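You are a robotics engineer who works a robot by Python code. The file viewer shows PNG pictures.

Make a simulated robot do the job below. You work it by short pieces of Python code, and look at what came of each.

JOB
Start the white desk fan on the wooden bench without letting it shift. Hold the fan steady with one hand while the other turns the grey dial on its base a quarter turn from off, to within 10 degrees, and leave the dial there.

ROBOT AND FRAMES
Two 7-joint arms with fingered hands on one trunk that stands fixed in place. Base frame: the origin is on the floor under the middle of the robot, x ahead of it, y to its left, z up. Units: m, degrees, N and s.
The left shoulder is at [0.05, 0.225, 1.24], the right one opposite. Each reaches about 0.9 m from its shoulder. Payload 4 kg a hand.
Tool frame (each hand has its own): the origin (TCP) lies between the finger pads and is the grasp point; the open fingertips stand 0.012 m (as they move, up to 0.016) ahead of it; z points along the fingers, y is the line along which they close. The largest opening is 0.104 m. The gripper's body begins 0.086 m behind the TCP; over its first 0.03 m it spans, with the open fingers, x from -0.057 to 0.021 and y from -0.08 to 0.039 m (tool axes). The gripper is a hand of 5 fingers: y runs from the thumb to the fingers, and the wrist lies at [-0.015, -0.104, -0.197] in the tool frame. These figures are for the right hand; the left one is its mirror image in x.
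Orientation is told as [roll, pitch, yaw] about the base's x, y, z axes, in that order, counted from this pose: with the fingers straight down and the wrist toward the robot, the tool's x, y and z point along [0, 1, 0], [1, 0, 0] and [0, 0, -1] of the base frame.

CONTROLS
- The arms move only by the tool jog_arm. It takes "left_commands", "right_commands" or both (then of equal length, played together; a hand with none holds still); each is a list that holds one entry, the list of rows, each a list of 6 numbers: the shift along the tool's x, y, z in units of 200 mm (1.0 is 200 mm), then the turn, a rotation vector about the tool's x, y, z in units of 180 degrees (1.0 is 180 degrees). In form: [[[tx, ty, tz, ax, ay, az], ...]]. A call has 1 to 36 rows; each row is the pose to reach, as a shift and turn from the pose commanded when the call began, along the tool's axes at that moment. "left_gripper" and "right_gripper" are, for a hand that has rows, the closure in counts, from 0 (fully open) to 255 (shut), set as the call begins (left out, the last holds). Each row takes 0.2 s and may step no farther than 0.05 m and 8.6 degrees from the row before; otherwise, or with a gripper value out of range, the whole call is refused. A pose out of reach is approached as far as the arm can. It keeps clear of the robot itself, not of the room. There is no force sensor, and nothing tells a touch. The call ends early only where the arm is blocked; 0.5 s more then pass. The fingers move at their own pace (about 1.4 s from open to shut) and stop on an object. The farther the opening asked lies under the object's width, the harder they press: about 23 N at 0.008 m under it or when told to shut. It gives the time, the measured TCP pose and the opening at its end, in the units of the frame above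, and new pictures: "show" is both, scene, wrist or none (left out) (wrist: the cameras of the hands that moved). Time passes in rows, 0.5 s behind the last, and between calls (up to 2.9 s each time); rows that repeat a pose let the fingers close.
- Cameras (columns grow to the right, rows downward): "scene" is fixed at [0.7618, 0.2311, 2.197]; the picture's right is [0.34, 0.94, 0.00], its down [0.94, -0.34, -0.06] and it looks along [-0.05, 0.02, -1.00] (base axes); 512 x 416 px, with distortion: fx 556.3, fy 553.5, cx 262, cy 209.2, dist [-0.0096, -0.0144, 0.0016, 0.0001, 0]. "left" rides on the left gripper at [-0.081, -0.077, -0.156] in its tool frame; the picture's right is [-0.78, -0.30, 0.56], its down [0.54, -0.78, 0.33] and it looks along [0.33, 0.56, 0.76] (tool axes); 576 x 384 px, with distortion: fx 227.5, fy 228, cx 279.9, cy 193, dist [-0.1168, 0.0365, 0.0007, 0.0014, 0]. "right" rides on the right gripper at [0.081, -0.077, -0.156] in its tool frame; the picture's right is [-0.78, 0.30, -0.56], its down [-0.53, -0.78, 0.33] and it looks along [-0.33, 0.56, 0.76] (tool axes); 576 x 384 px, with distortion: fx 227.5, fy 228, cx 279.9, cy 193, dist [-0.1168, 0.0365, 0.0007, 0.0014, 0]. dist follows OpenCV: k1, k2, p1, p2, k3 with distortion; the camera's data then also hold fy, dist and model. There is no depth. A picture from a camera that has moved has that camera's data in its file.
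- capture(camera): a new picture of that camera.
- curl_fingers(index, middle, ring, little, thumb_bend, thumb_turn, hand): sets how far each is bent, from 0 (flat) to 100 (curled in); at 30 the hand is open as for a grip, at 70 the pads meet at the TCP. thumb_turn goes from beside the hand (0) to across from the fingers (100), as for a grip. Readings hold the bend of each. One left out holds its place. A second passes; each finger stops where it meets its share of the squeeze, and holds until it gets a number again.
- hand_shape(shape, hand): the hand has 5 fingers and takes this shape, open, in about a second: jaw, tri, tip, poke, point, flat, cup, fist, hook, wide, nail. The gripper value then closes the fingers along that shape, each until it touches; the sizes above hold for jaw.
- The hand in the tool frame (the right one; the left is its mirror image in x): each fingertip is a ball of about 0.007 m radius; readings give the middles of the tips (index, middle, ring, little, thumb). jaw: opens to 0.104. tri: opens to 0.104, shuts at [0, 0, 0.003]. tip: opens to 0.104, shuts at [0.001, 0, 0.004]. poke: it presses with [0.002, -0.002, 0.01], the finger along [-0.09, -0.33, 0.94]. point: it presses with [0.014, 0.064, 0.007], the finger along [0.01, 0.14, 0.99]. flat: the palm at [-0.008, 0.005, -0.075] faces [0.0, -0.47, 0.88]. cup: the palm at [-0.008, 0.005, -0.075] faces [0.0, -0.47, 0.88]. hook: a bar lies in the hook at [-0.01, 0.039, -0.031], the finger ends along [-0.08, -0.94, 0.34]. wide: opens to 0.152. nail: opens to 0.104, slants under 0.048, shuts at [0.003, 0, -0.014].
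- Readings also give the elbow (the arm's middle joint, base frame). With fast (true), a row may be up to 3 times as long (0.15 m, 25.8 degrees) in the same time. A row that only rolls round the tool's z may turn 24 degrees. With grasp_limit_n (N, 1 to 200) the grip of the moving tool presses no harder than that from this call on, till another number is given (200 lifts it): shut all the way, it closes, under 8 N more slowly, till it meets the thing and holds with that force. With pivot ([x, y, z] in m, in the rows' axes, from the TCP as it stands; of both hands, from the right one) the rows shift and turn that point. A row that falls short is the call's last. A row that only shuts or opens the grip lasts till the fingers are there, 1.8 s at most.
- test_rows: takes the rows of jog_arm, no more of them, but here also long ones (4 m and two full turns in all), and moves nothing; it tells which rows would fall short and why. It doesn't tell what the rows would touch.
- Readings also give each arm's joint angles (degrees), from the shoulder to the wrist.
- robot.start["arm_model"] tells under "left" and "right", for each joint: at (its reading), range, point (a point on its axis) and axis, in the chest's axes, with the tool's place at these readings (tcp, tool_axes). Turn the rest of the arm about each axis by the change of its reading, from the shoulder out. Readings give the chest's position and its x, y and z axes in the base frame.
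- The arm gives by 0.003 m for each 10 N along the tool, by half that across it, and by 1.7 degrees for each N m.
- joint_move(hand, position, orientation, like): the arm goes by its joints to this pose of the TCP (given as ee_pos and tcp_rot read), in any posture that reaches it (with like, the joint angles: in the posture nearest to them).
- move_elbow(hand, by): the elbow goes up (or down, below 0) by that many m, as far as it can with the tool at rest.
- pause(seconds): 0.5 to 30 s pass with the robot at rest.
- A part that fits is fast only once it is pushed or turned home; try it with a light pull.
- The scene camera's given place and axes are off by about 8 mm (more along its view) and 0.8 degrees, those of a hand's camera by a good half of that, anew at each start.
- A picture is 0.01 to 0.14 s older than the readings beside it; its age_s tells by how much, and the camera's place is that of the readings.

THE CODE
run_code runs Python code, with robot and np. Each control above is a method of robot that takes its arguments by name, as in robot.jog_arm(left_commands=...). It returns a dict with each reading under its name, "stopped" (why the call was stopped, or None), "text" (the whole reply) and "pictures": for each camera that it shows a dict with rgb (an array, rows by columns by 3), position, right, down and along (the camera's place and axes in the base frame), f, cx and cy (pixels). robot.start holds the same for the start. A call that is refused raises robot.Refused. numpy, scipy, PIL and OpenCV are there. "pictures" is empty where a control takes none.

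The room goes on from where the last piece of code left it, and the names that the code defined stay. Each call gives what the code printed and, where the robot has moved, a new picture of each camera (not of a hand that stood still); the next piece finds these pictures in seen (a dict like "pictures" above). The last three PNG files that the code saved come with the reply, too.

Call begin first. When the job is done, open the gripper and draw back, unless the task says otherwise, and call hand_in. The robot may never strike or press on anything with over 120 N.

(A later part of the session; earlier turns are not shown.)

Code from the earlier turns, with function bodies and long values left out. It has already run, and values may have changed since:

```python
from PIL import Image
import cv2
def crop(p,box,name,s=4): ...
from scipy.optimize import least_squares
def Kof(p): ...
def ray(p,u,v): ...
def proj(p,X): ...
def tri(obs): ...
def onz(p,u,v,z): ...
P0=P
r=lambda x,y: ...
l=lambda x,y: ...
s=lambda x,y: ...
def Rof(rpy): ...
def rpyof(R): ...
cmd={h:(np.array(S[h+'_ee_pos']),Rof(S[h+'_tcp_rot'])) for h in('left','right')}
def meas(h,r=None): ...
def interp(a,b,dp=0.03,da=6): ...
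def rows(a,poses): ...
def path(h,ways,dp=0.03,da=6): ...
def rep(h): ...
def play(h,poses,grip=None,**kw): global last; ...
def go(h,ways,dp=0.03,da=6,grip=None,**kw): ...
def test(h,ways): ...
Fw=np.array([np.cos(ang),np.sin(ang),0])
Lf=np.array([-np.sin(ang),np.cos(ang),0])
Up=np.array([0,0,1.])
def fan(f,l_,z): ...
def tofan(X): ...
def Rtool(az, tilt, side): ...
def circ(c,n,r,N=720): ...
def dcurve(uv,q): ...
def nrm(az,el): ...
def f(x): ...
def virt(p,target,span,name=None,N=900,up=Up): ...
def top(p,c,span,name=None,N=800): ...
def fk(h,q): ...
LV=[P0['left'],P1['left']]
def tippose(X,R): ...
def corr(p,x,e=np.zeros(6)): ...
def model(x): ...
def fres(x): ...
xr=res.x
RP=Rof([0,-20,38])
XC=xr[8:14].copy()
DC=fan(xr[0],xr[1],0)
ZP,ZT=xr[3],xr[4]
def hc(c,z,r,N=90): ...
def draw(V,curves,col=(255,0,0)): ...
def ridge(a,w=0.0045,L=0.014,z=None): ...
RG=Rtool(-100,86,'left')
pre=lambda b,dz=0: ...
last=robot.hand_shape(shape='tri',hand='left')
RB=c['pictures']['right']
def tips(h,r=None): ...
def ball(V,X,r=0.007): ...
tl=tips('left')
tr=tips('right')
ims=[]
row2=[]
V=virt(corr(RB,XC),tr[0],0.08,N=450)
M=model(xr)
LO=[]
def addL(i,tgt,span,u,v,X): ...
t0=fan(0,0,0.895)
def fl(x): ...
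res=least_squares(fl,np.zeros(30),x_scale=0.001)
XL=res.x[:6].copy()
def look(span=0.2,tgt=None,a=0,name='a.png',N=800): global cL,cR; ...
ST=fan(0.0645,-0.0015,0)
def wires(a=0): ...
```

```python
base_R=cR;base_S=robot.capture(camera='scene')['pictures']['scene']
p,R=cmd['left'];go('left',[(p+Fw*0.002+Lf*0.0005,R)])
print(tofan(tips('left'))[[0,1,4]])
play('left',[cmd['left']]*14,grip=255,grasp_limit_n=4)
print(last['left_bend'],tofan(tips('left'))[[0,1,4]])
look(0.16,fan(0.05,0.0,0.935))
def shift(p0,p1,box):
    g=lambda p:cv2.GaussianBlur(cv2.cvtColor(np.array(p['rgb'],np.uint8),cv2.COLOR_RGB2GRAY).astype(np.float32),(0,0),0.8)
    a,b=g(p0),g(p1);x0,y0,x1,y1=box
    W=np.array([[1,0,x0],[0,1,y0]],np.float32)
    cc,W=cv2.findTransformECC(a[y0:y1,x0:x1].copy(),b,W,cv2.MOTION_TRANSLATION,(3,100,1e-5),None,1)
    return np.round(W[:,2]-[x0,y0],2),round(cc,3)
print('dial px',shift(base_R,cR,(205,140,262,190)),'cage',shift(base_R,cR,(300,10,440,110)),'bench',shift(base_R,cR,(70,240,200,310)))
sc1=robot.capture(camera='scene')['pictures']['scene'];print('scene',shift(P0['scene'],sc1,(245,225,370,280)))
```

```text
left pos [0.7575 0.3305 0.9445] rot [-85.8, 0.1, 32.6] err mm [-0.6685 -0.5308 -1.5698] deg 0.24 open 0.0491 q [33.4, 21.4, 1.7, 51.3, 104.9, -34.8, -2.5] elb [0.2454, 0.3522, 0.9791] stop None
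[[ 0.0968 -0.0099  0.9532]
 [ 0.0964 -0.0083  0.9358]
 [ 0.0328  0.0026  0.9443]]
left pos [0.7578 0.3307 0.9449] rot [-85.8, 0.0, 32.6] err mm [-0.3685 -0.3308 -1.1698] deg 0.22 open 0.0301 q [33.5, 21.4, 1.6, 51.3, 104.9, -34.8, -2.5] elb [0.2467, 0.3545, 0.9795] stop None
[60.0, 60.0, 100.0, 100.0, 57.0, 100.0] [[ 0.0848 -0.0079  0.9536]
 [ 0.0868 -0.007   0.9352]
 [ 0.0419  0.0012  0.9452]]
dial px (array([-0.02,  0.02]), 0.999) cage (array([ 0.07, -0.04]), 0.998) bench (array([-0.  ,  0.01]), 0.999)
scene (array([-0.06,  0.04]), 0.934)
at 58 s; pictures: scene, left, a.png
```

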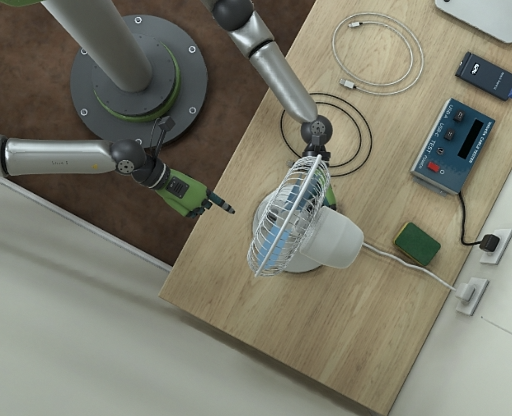

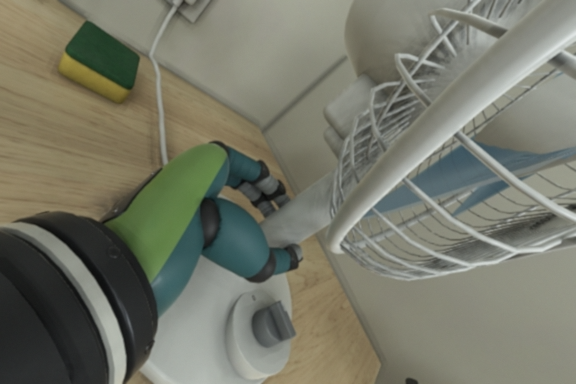

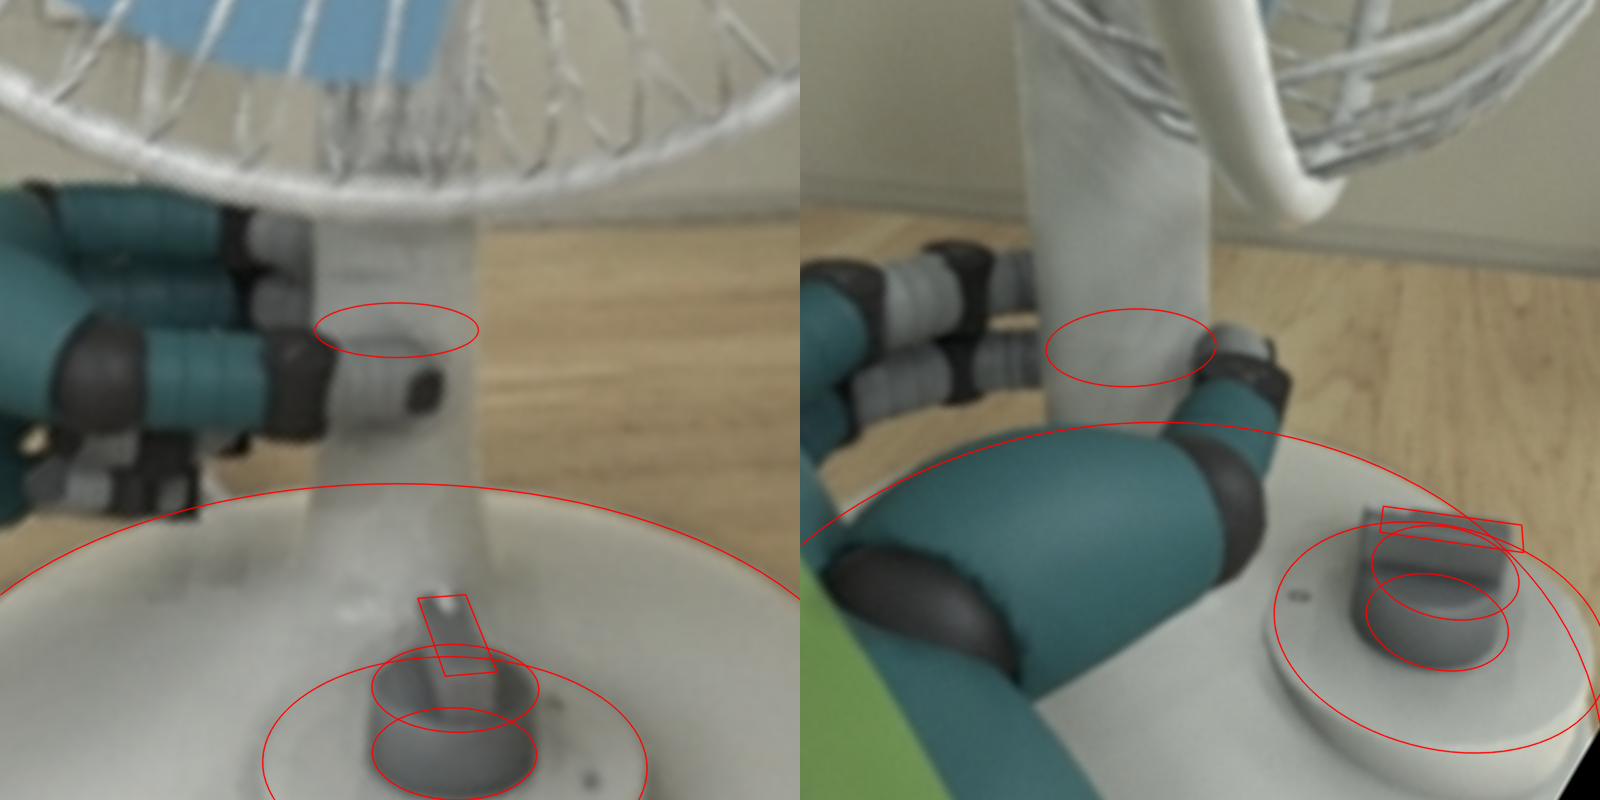

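```python
def chk():
    c=robot.capture(camera='right')['pictures']['right'];sc1=robot.capture(camera='scene')['pictures']['scene']
    a=shift(base_R,c,(205,140,262,190));b=shift(base_R,c,(300,10,440,110))
    print('  dial',a,'cage',b,'scene',shift(base_S,sc1,(245,225,370,280)),'tips',tofan(tips('left'))[[0,1,4]].round(4).tolist())
    return max(np.abs(a[0]).max(),np.abs(b[0]).max())
for N in (8,14,22):
    play('left',[cmd['left']]*6,grip=255,grasp_limit_n=N)
    if chk()>0.8:break
else:
    for i in range(2):
        p,R=cmd['left'];play('left',[(p-Up*0.001,R)]*2)
        if chk()>0.8:break
```

```text
left pos [0.7577 0.3309 0.9449] rot [-85.7, 0.0, 32.7] err mm [-0.4685 -0.1308 -1.1698] deg 0.36 open 0.0275 q [33.5, 21.4, 1.7, 51.3, 104.9, -34.8, -2.6] elb [0.2445, 0.3521, 0.9802] stop None
  dial (array([0.03, 0.02]), 0.999) cage (array([0.12, 0.01]), 0.996) scene (array([-0.01, -0.02]), 0.999) tips [[0.0856, -0.0078, 0.9522], [0.086, -0.0072, 0.9355], [0.042, 0.0014, 0.9452]]
left pos [0.7578 0.3306 0.9449] rot [-85.8, 0.0, 32.5] err mm [-0.3685 -0.4308 -1.1698] deg 0.20 open 0.0284 q [33.5, 21.4, 1.7, 51.2, 104.9, -34.9, -2.6] elb [0.2487, 0.3539, 0.9782] stop None
  dial (array([-0.02,  0.02]), 0.999) cage (array([ 0.07, -0.05]), 0.997) scene (array([-0.01, -0.01]), 0.998) tips [[0.084, -0.0082, 0.9533], [0.0858, -0.0075, 0.9355], [0.0437, 0.0011, 0.9445]]
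left pos [0.7576 0.3304 0.9447] rot [-85.8, 0.0, 32.5] err mm [-0.5685 -0.6308 -1.3698] deg 0.20 open 0.0263 q [33.5, 21.4, 1.7, 51.3, 104.9, -34.8, -2.5] elb [0.2438, 0.3501, 0.9813] stop None
  dial (array([-0.03,  0.02]), 0.999) cage (array([ 0.04, -0.03]), 0.998) scene (array([-0.  , -0.01]), 0.998) tips [[0.0837, -0.0082, 0.9531], [0.0849, -0.0068, 0.9365], [0.0434, 0.001, 0.9443]]
left pos [0.7577 0.3305 0.9444] rot [-85.9, 0.0, 32.4] err mm [-0.4685 -0.5308 -0.6698] deg 0.14 open 0.0263 q [33.5, 21.3, 1.8, 51.1, 105.0, -34.9, -2.8] elb [0.2483, 0.3546, 0.9785] stop None
  dial (array([-0.02,  0.05]), 0.999) cage (array([-0.06,  0.11]), 0.997) scene (array([-0.  , -0.01]), 0.998) tips [[0.0838, -0.0083, 0.9528], [0.085, -0.0069, 0.9362], [0.0423, 0.0014, 0.9451]]
left pos [0.7577 0.3305 0.9443] rot [-85.9, 0.0, 32.4] err mm [-0.4685 -0.5308  0.2302] deg 0.14 open 0.0263 q [33.6, 21.3, 1.8, 51.0, 105.0, -35.0, -2.9] elb [0.2483, 0.3546, 0.9785] stop None
  dial (array([-0.03,  0.05]), 0.999) cage (array([-0.07,  0.14]), 0.997) scene (array([ 0.  , -0.01]), 0.998) tips [[0.0838, -0.0083, 0.9527], [0.085, -0.0069, 0.9361], [0.0423, 0.0014, 0.945]]
at 63 s; pictures: scene, left
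```

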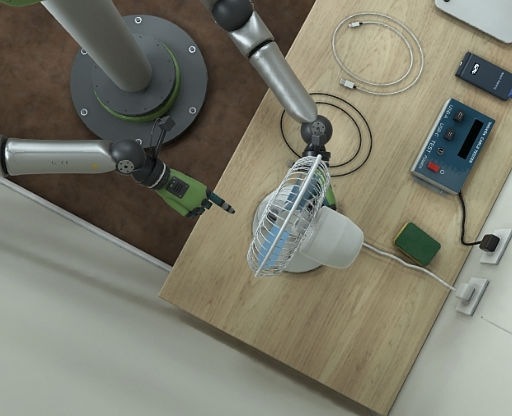

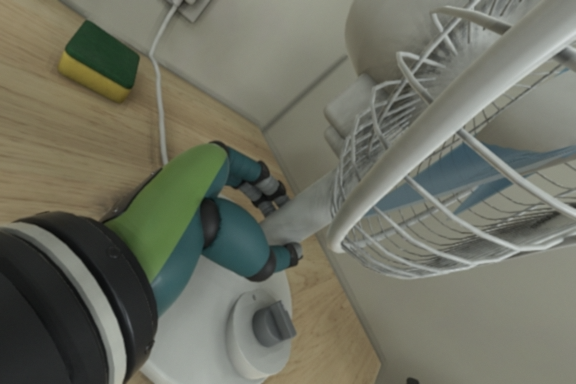

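```python
DC=fan(-0.0008,-0.0017,0)
def dial(f,l_,z): return DC+f*Fw+l_*Lf+z*Up
def todial(X): X=np.asarray(X)-DC;return np.stack([X@Fw,X@Lf,X@Up],-1)
TIP=np.array([0.0055,0.0623,0.001])
print(test('right',[tippose(dial(-0.02,-0.027,0.925),RP),tippose(dial(-0.0105,-0.0115,0.908),RP),tippose(dial(-0.008,0.012,0.908),RP)]))
go('right',[tippose(dial(-0.04,-0.03,0.935),RP),tippose(dial(-0.016,-0.026,0.922),RP)],dp=0.008)
def look2(a=0,span=0.09,name='a.png',N=700,lines=True):
    global cR,cL
    tgt=dial(0,0,0.903);t=tips('right')[0]
    cR=robot.capture(camera='right')['pictures']['right'];cL=robot.capture(camera='left')['pictures']['left']
    ims=[];raw=[]
    for p in (corr(cR,XC),corr(cL,XL)):
        V=virt(p,tgt,span,N=N);raw.append(V['rgb']);ims.append(draw(V,[hc(DC,ZP,.035),hc(DC,ZP+.0005,.015),ridge(a),ball(V,t)]))
    Image.fromarray(np.vstack([np.hstack(raw),np.hstack(ims)])).save(name)
    print('tip',todial(t),'tool',last['right_fingertips'][0],'thumb',todial(tips('right')[4]))
look2()
```

```text
every row is in reach
right fingertips at the last pose, as now bent (base frame): [[0.694, 0.288, 0.908], [0.637, 0.223, 0.94], [0.644, 0.209, 0.944], [0.649, 0.198, 0.947], [0.639, 0.237, 0.879]]
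right pos [0.6708 0.2134 0.9026] rot [0.1, -19.8, 38.3] err mm [-1.5118 -0.2403  0.9682] deg 0.40 open 0.0665 q [71.8, -5.3, -94.6, 53.6, 35.0, -29.2, 51.1] elb [0.3803, -0.1734, 1.1311] stop None
tip [-0.0174 -0.0248  0.9228] tool [0.0055, 0.0621, 0.0009] thumb [-0.0932 -0.0245  0.8926]
at 65 s; pictures: scene, right, a.png
```

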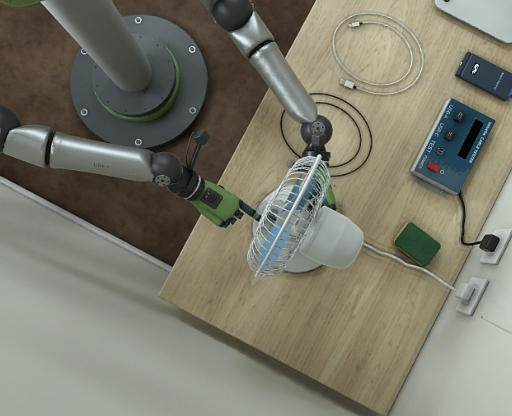

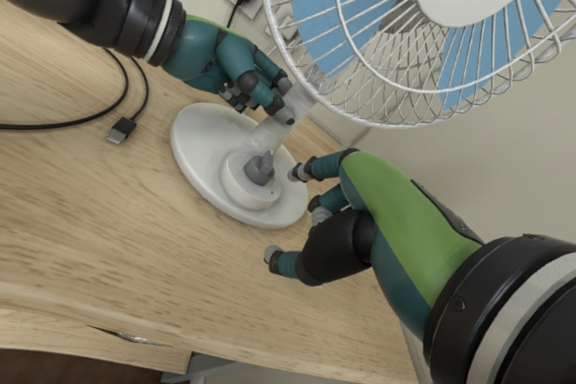

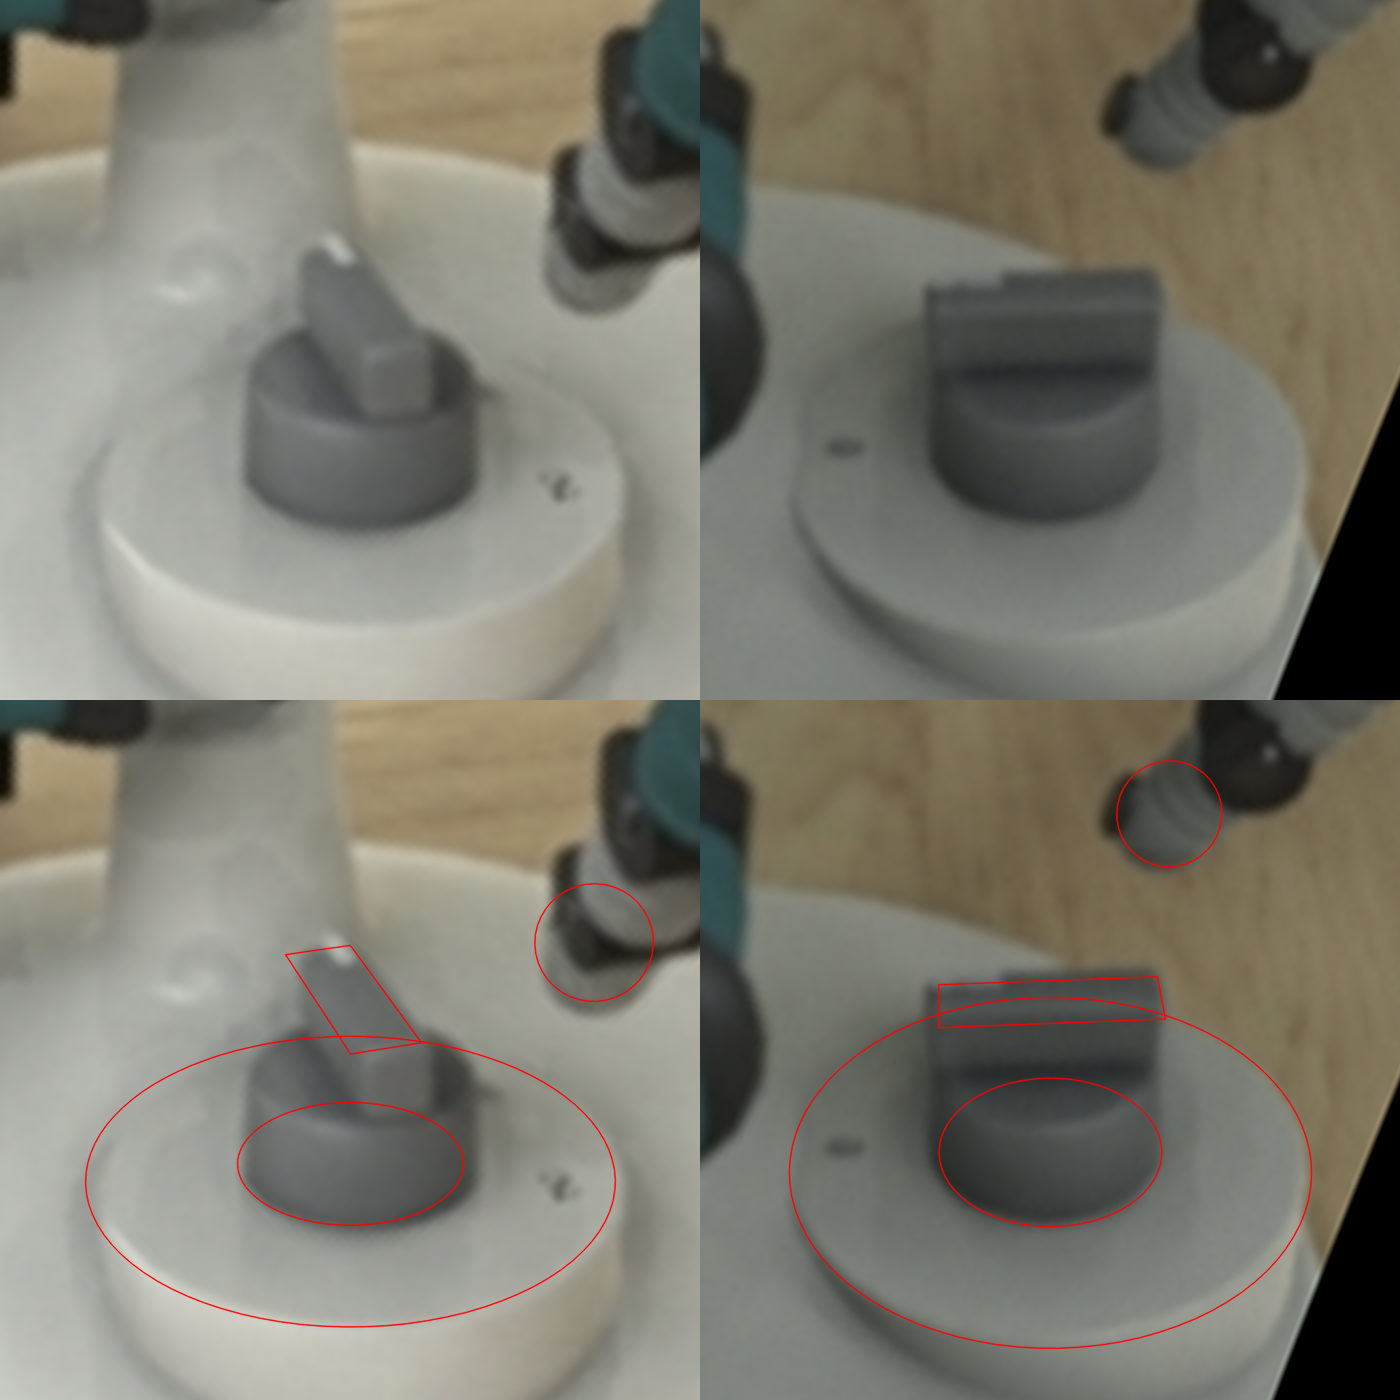

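```python
DC=fan(-0.0003,-0.0022,0)
base_L=cL
ZF=0.9076
def arc(th,rho=0.0098,off=0.011,z=None):
    t=np.radians(th);u=np.array([-np.cos(t),np.sin(t)]);n=np.array([-np.sin(t),-np.cos(t)]);c=rho*u+off*n
    return dial(c[0],c[1],ZF if z is None else z)
bias=np.zeros(3)
def tipgo(Xs,dp=0.002):
    return go('right',[tippose(X+bias,RP) for X in Xs],dp=dp)
def fanchk():
    sc1=robot.capture(camera='scene')['pictures']['scene']
    print('  fan shift px: scene motor',shift(base_S,sc1,(315,225,370,275)),'| left cam base',shift(base_L,cL,(215,365,262,383)),'rim',shift(base_L,cL,(322,200,360,255)),'bench',shift(base_L,cL,(50,15,145,110)))
tipgo([dial(-0.0098,-0.021,0.916),dial(-0.0098,-0.018,ZF)],dp=0.003)
look2();fanchk()
```

```text
right pos [0.6707 0.2238 0.8877] rot [0.0, -19.9, 38.3] err mm [-1.4846  0.1037  0.4682] deg 0.32 open 0.0665 q [70.2, -8.2, -94.7, 48.8, 34.4, -27.2, 50.4] elb [0.3754, -0.1547, 1.1215] stop None
tip [-0.011  -0.0166  0.908 ] tool [0.0055, 0.0621, 0.0009] thumb [-0.0867 -0.0163  0.8777]
  fan shift px: scene motor (array([-0.05, -0.03]), 0.996) | left cam base (array([-0.27, -0.03]), 0.997) rim (array([-0.04, -0.03]), 0.998) bench (array([-0.02, -0.02]), 1.0)
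at 67 s; pictures: scene, right, a.png
```

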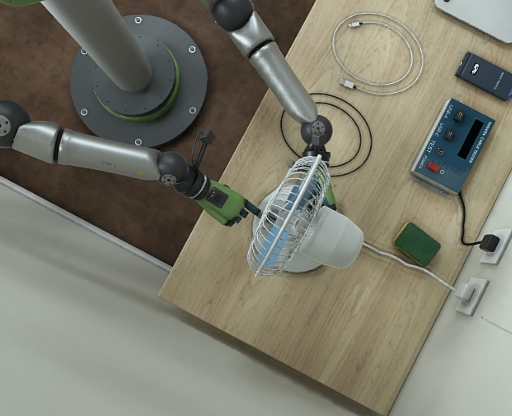

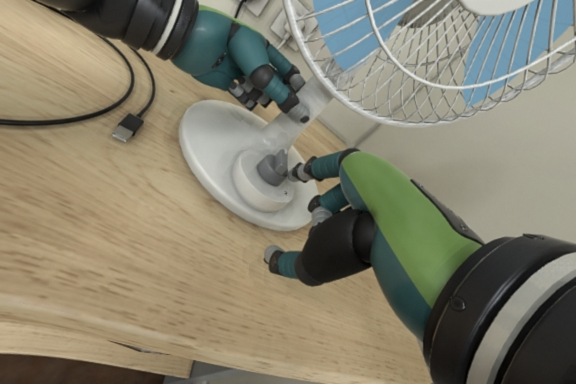

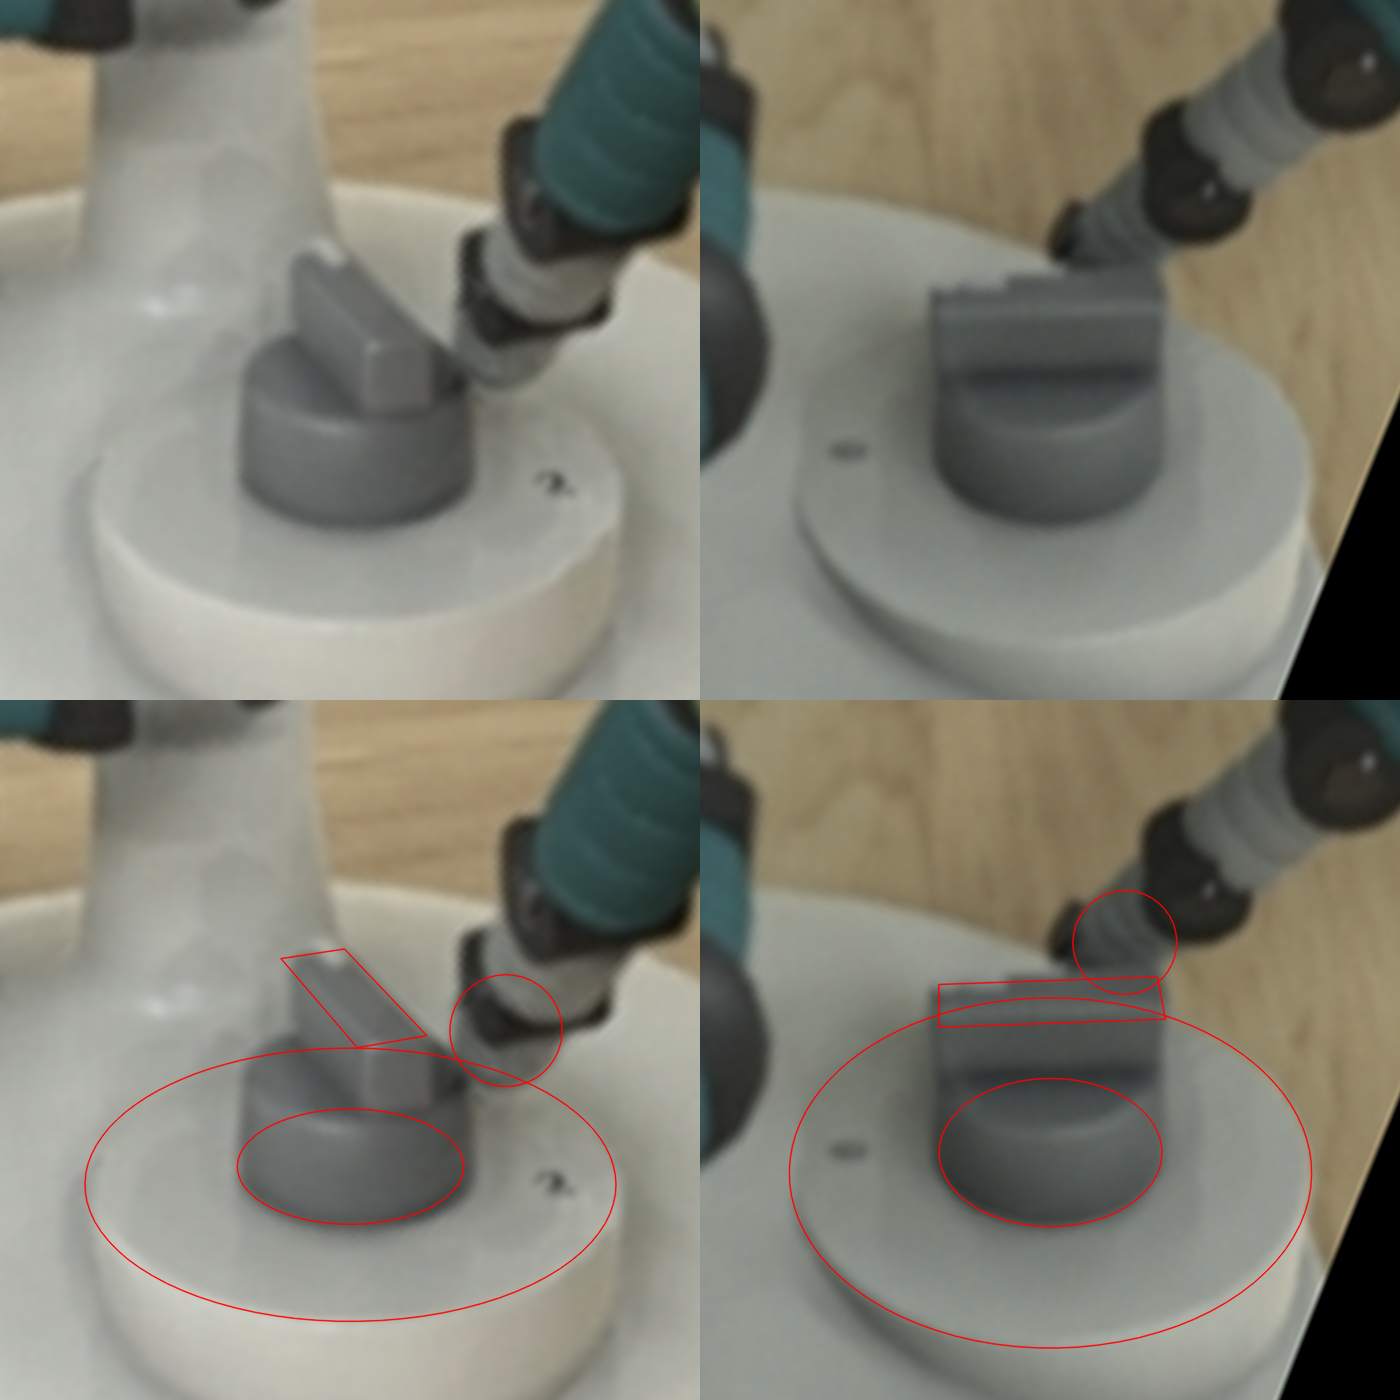

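```python
bias=Fw*0.0006-Lf*0.001-Up*0.0003
tipgo([arc(0),arc(8),arc(16)],dp=0.0015)
print('aim',todial(arc(16)))
look2(16);fanchk()
```

```text
right pos [0.6638 0.2279 0.8872] rot [0.1, -20.0, 37.9] err mm [-0.7051 -1.1392  0.2682] deg 0.11 open 0.0695 q [69.4, -8.2, -93.9, 50.2, 31.5, -28.7, 52.6] elb [0.3713, -0.1549, 1.1189] stop None
aim [-0.0125 -0.0079  0.9076]
tip [-0.0103 -0.0081  0.9096] tool [0.007, 0.0656, 0.0] thumb [-0.089  -0.0084  0.8772]
  fan shift px: scene motor (array([-0.04, -0.03]), 0.994) | left cam base (array([-0.6 , -0.05]), 0.996) rim (array([-0.2 ,  0.04]), 0.996) bench (array([-0.02, -0.12]), 1.0)
at 69 s; pictures: scene, right, a.png
```

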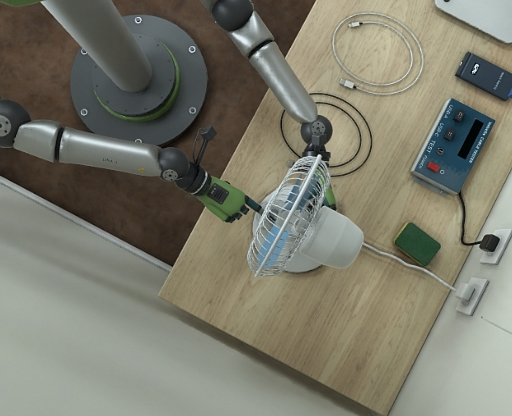

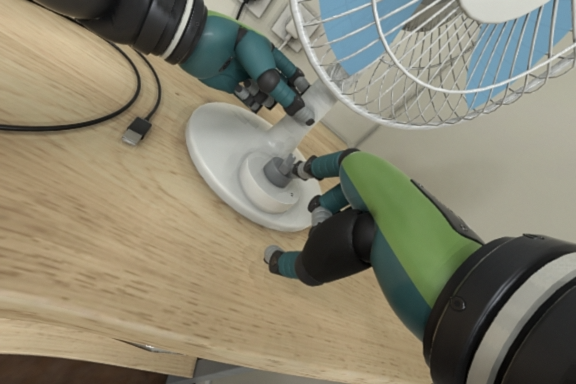

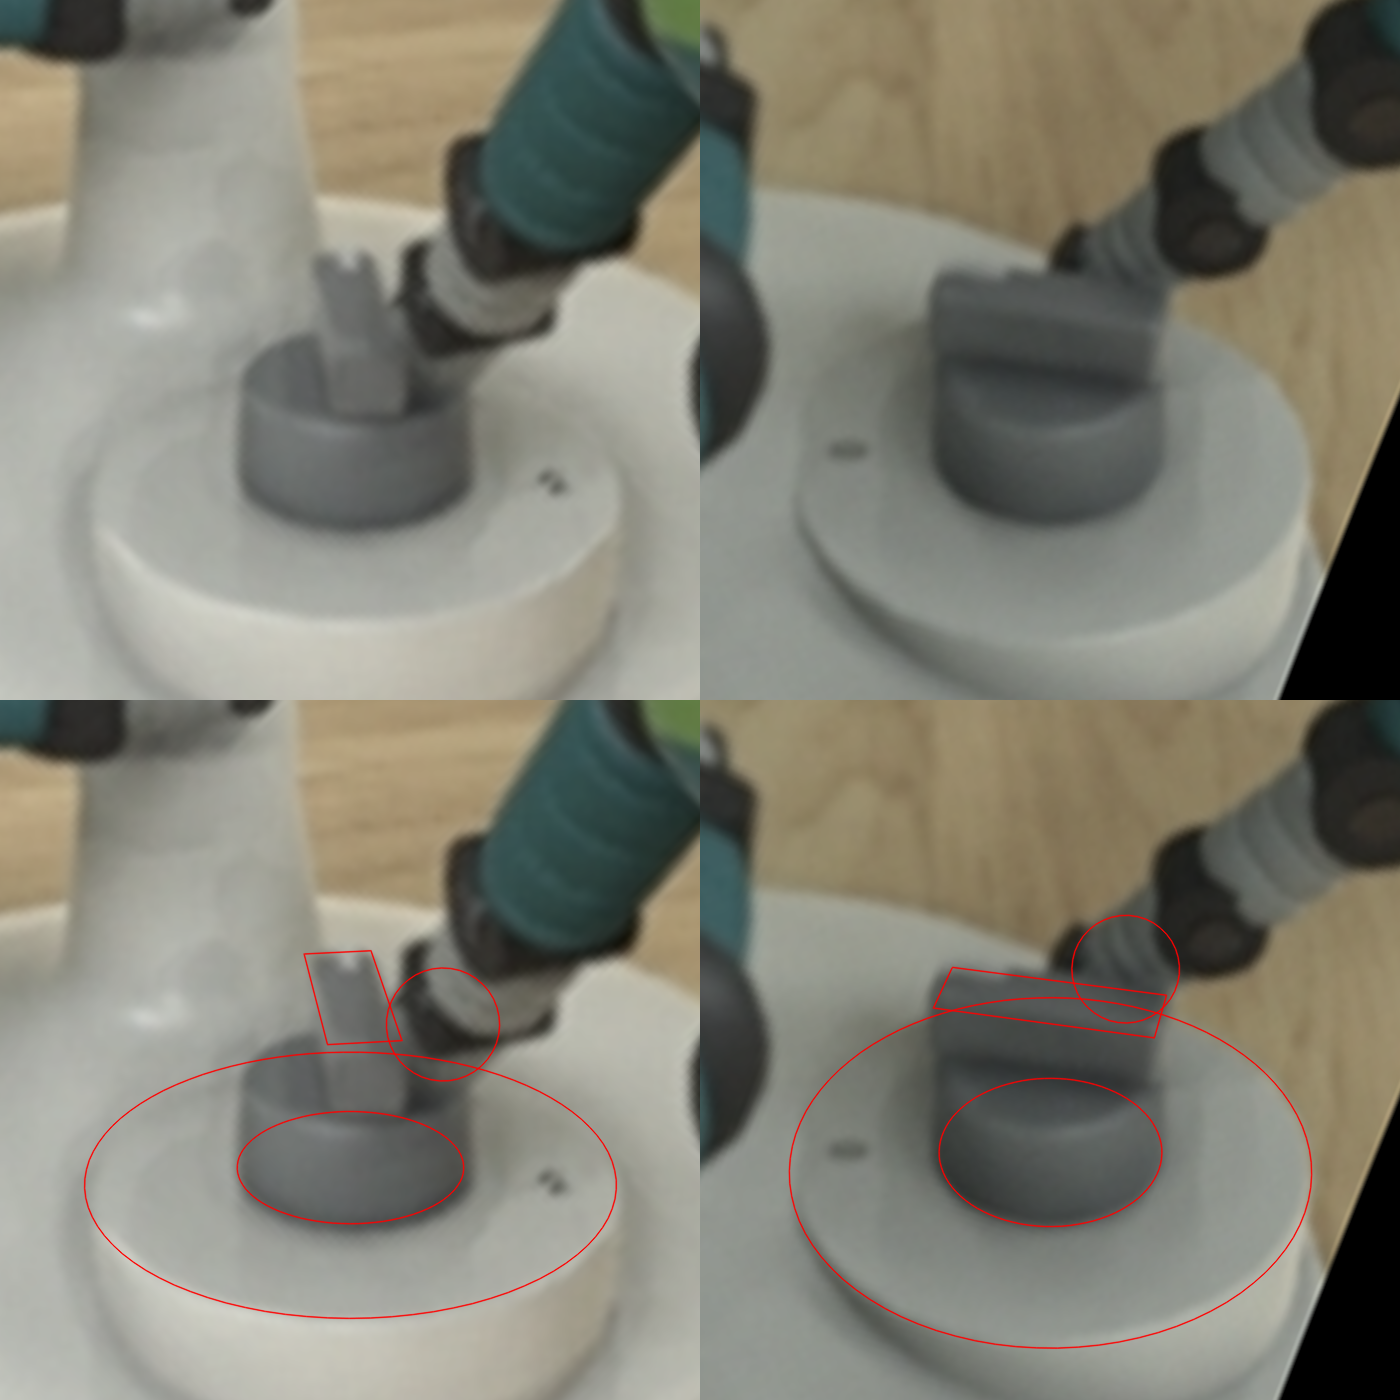

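```python
tipgo([arc(t) for t in (24,32,40,48)],dp=0.0015)
print('aim',todial(arc(48)))
look2(48);fanchk()
```

```text
right pos [0.6573 0.2344 0.8892] rot [0.1, -20.2, 38.2] err mm [-0.2581  1.1539  2.2682] deg 0.32 open 0.063 q [69.2, -8.2, -93.4, 51.8, 29.9, -29.8, 53.5] elb [0.3734, -0.1553, 1.1165] stop None
aim [-0.0147 -0.0001  0.9076]
tip [-0.0153 -0.0005  0.9078] tool [0.0047, 0.0601, 0.0023] thumb [-0.0882  0.0002  0.8802]
  fan shift px: scene motor (array([ 0.08, -0.12]), 0.947) | left cam base (array([-0.7 ,  0.02]), 0.99) rim (array([-0.15,  0.01]), 0.978) bench (array([ 0.01, -0.02]), 0.997)
at 73 s; pictures: scene, right, a.png
```

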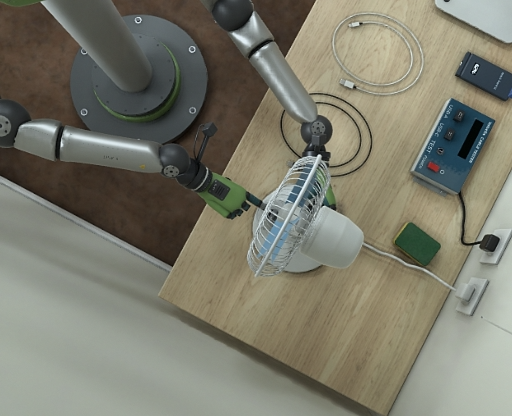

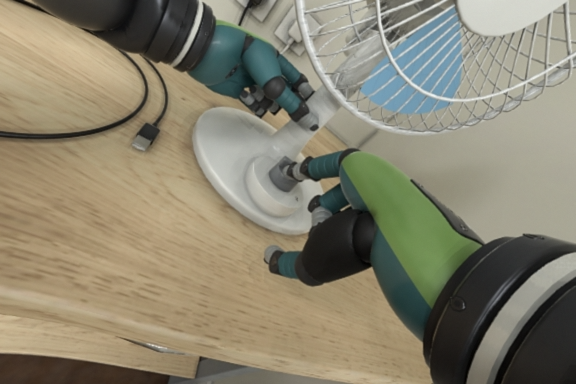

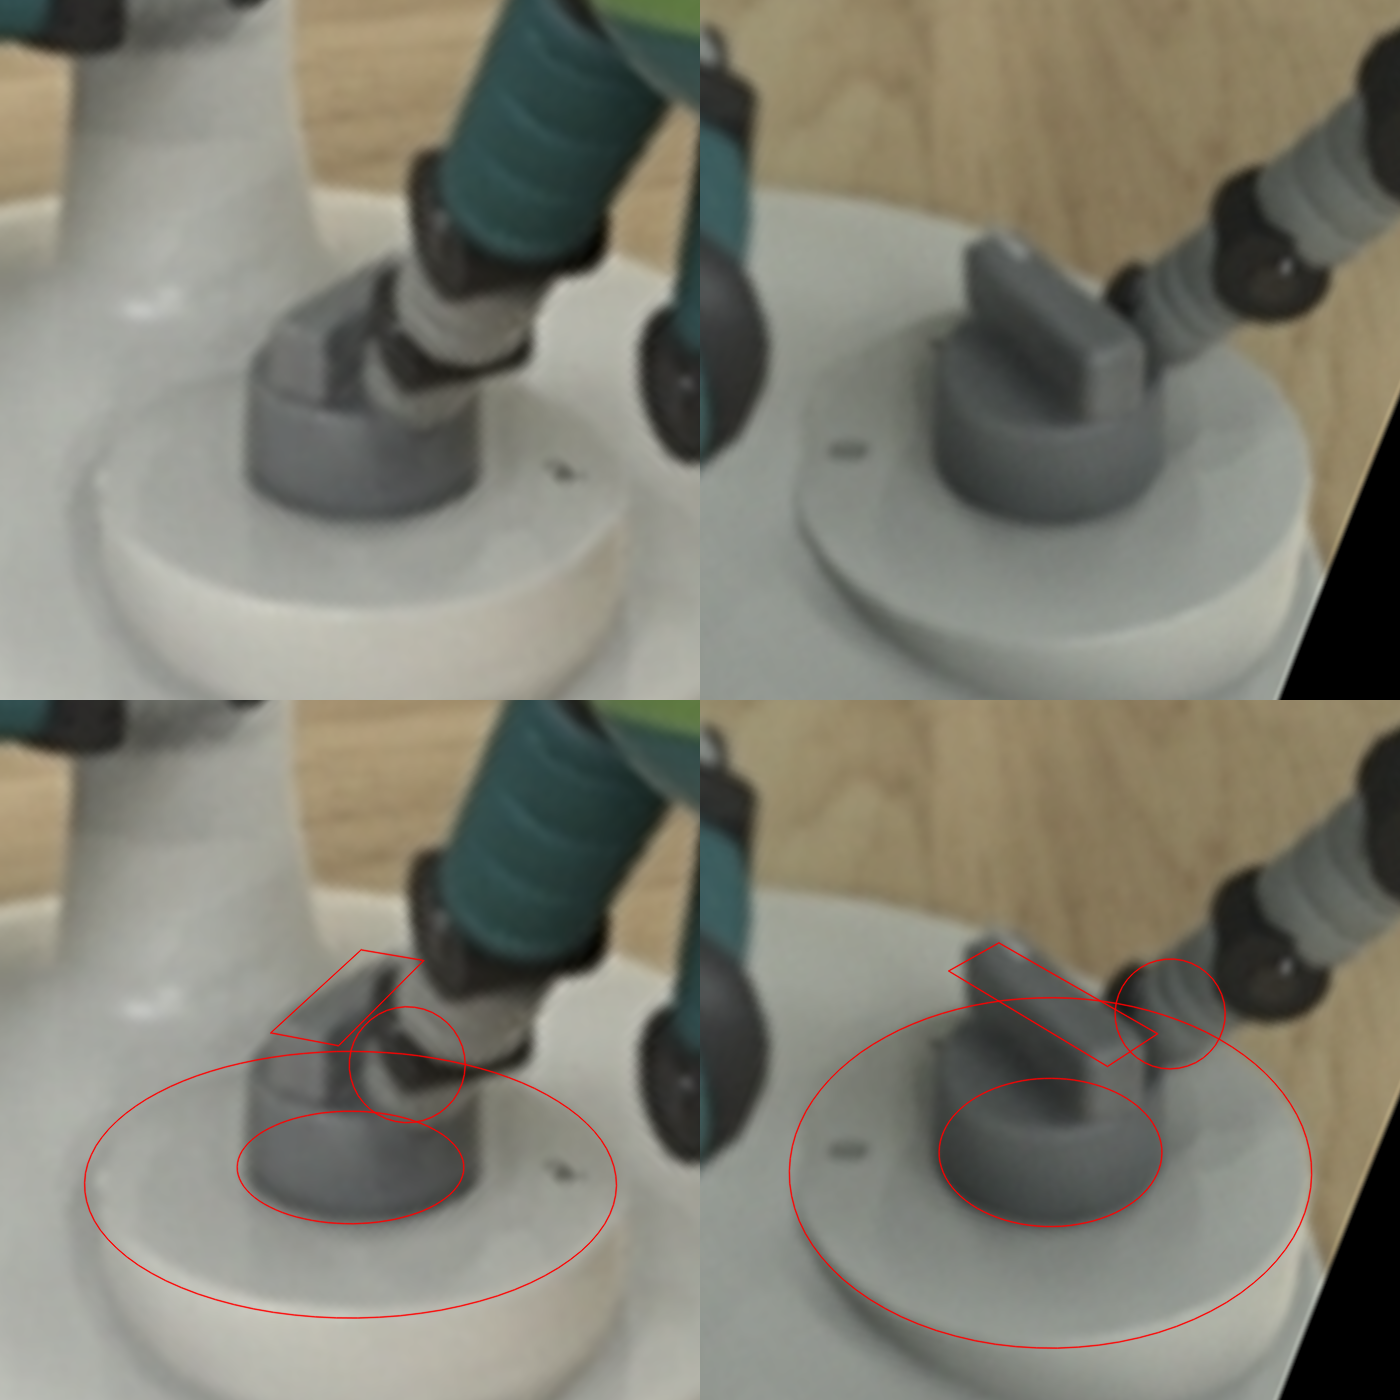

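```python
def topview(p,z=None,span=0.06,N=600,ticks=True):
    z=ZT if z is None else z
    im=top(p,DC+Up*z,span,N=N)
    if ticks:
        for a in range(0,360,10):
            t=np.radians(a);d=np.array([np.sin(t),-np.cos(t)])
            r0=0.017 if a%30==0 else 0.019
            cv2.line(im,tuple(np.round(N/2+d*r0*N/span).astype(int)),tuple(np.round(N/2+d*0.021*N/span).astype(int)),(255,0,0) if a%90==0 else (255,200,0),1,cv2.LINE_AA)
    return im
cL48=cL
tipgo([arc(t) for t in (54,60)],dp=0.001)
print('aim',todial(arc(60)))
look2(70);fanchk()
Image.fromarray(np.hstack([topview(corr(p,XL)) for p in (base_L,cL48,cL)])).save('b.png')
```

```text
right pos [0.6556 0.2358 0.889 ] rot [0.1, -20.2, 38.1] err mm [-0.1131  0.0878  2.0682] deg 0.26 open 0.0631 q [69.1, -8.4, -93.3, 51.7, 29.7, -30.1, 53.7] elb [0.3701, -0.1544, 1.1159] stop None
aim [-0.0144  0.003   0.9076]
tip [-0.0175  0.004   0.9076] tool [0.007, 0.0581, 0.0016] thumb [-0.0885  0.0024  0.88  ]
  fan shift px: scene motor (array([ 0.04, -0.1 ]), 0.947) | left cam base (array([-0.59, -0.14]), 0.993) rim (array([-0.07, -0.03]), 0.994) bench (array([ 0.06, -0.14]), 1.0)
at 78 s; pictures: scene, a.png, b.png
```

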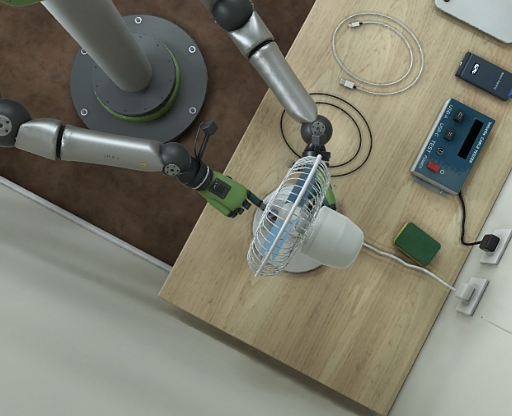

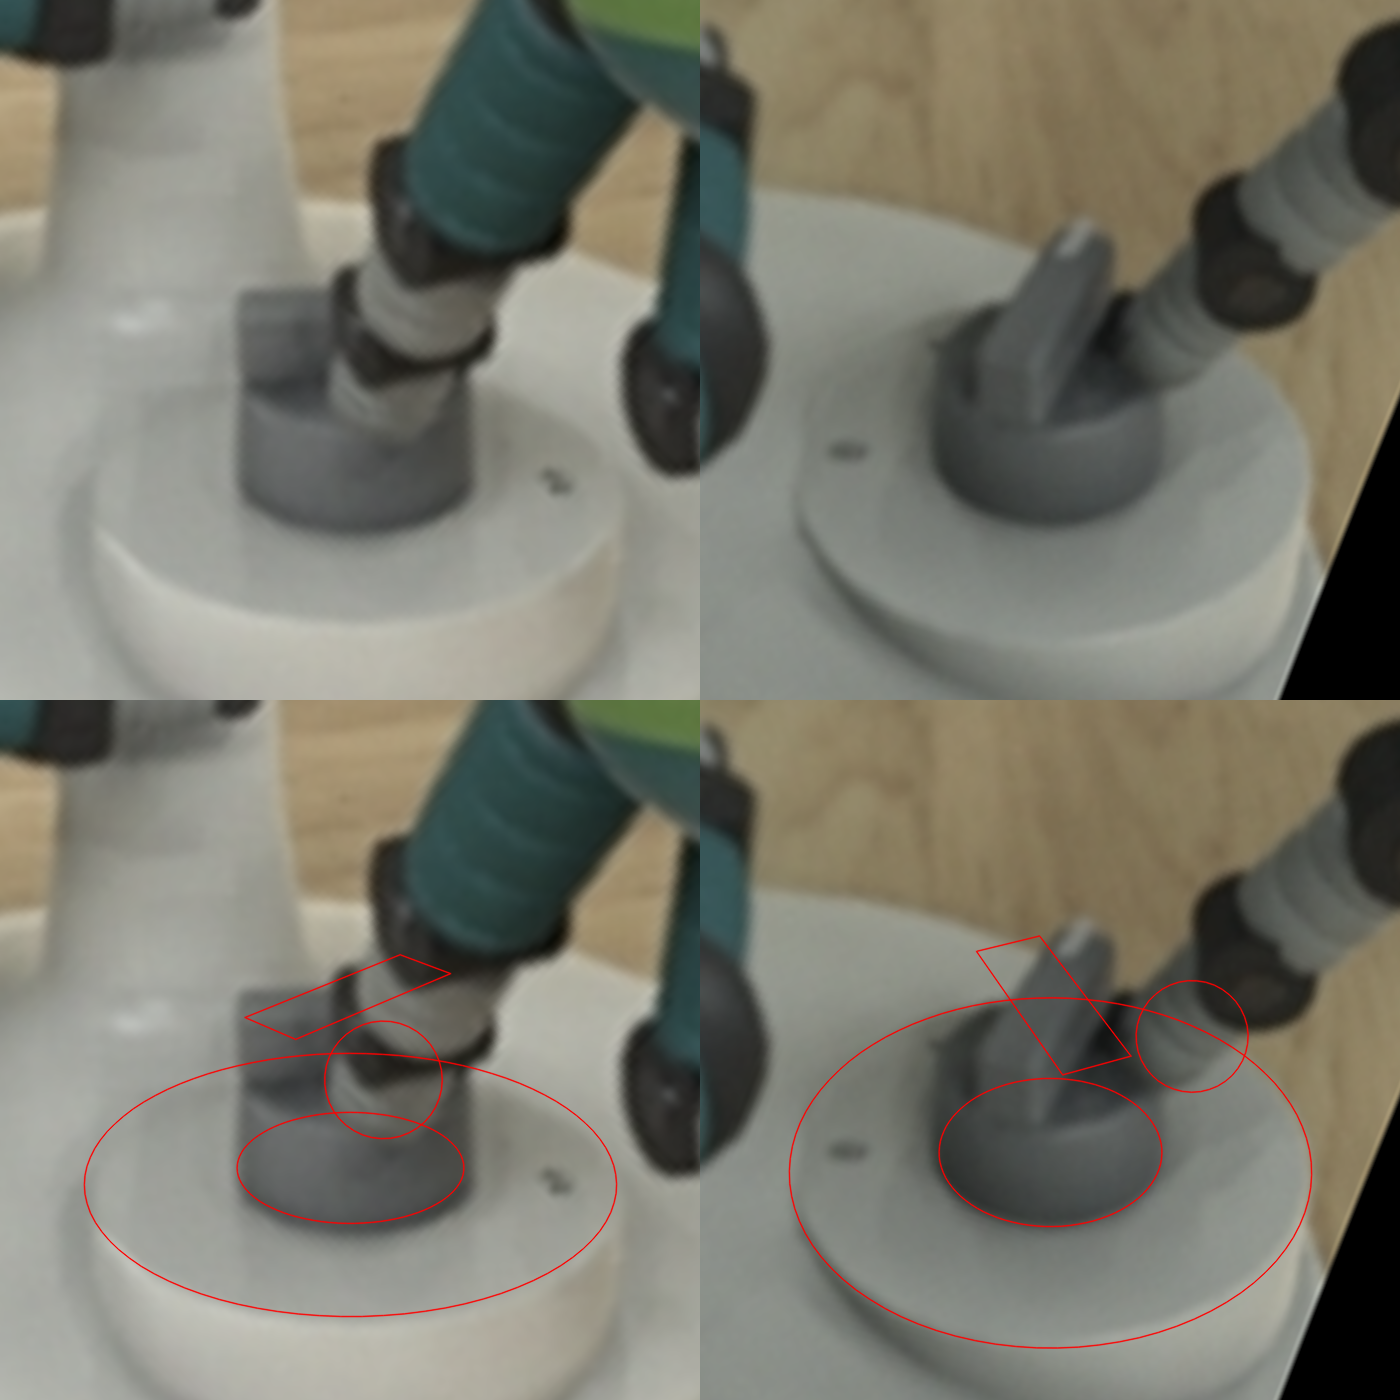

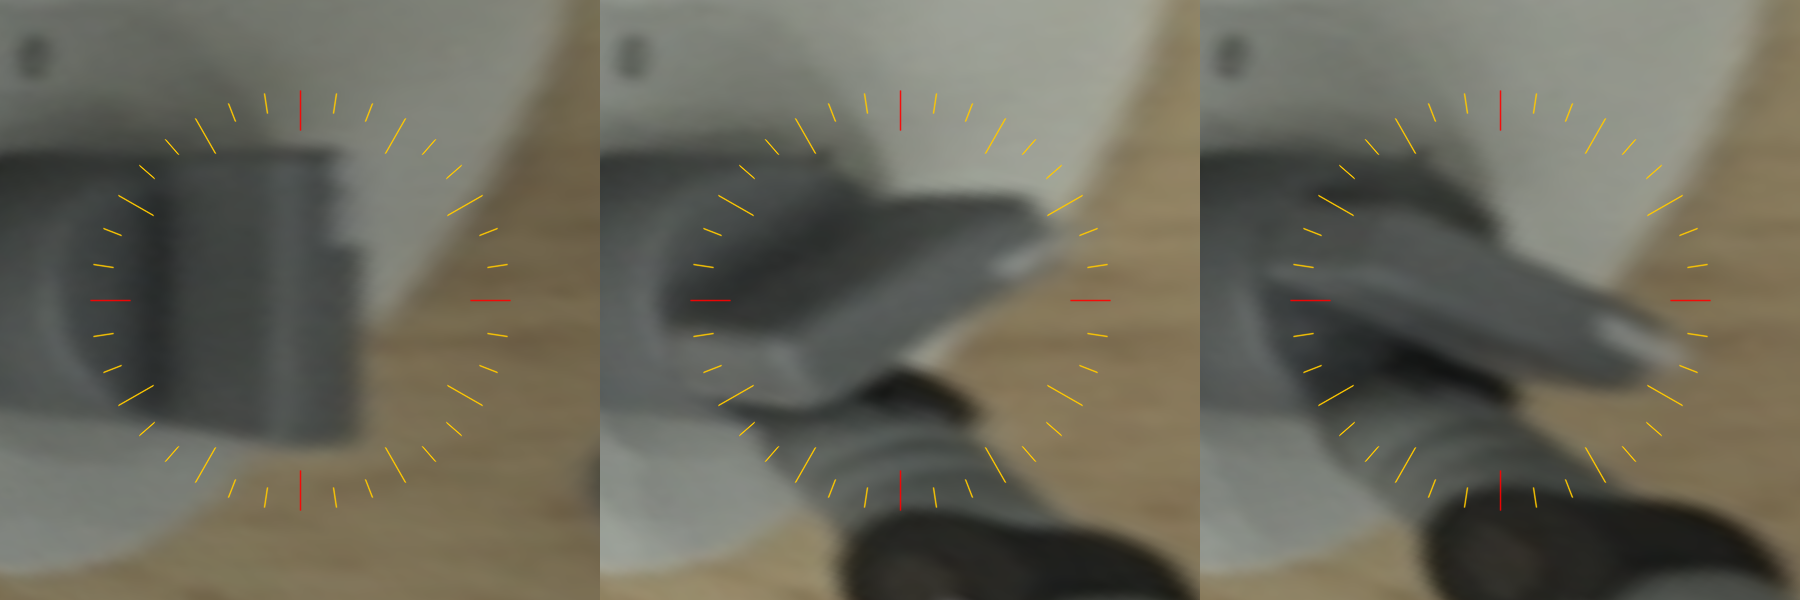

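```python
cL60=cL
tipgo([dial(-0.0235,0.003,ZF+0.0005)],dp=0.002)
look2(112);fanchk();cLa=cL
last=robot.pause(seconds=2)
cLb=robot.capture(camera='left')['pictures']['left']
Image.fromarray(np.hstack([topview(corr(p,XL)) for p in (cL60,cLa,cLb)])).save('b.png')
```

```text
right pos [0.6473 0.2292 0.8891] rot [0.1, -20.0, 38.2] err mm [-1.7145 -0.3916  1.6682] deg 0.25 open 0.0635 q [68.6, -6.5, -92.9, 55.4, 27.8, -31.7, 55.0] elb [0.371, -0.1633, 1.1138] stop None
tip [-0.0265  0.0037  0.9086] tool [0.006, 0.06, 0.0011] thumb [-0.0991  0.0031  0.8801]
  fan shift px: scene motor (array([ 0.17, -0.02]), 0.96) | left cam base (array([-0.25, -0.48]), 0.988) rim (array([ 0.64, -0.5 ]), 0.984) bench (array([ 0.51, -0.49]), 0.997)
at 86 s; pictures: scene, right, a.png, b.png
```

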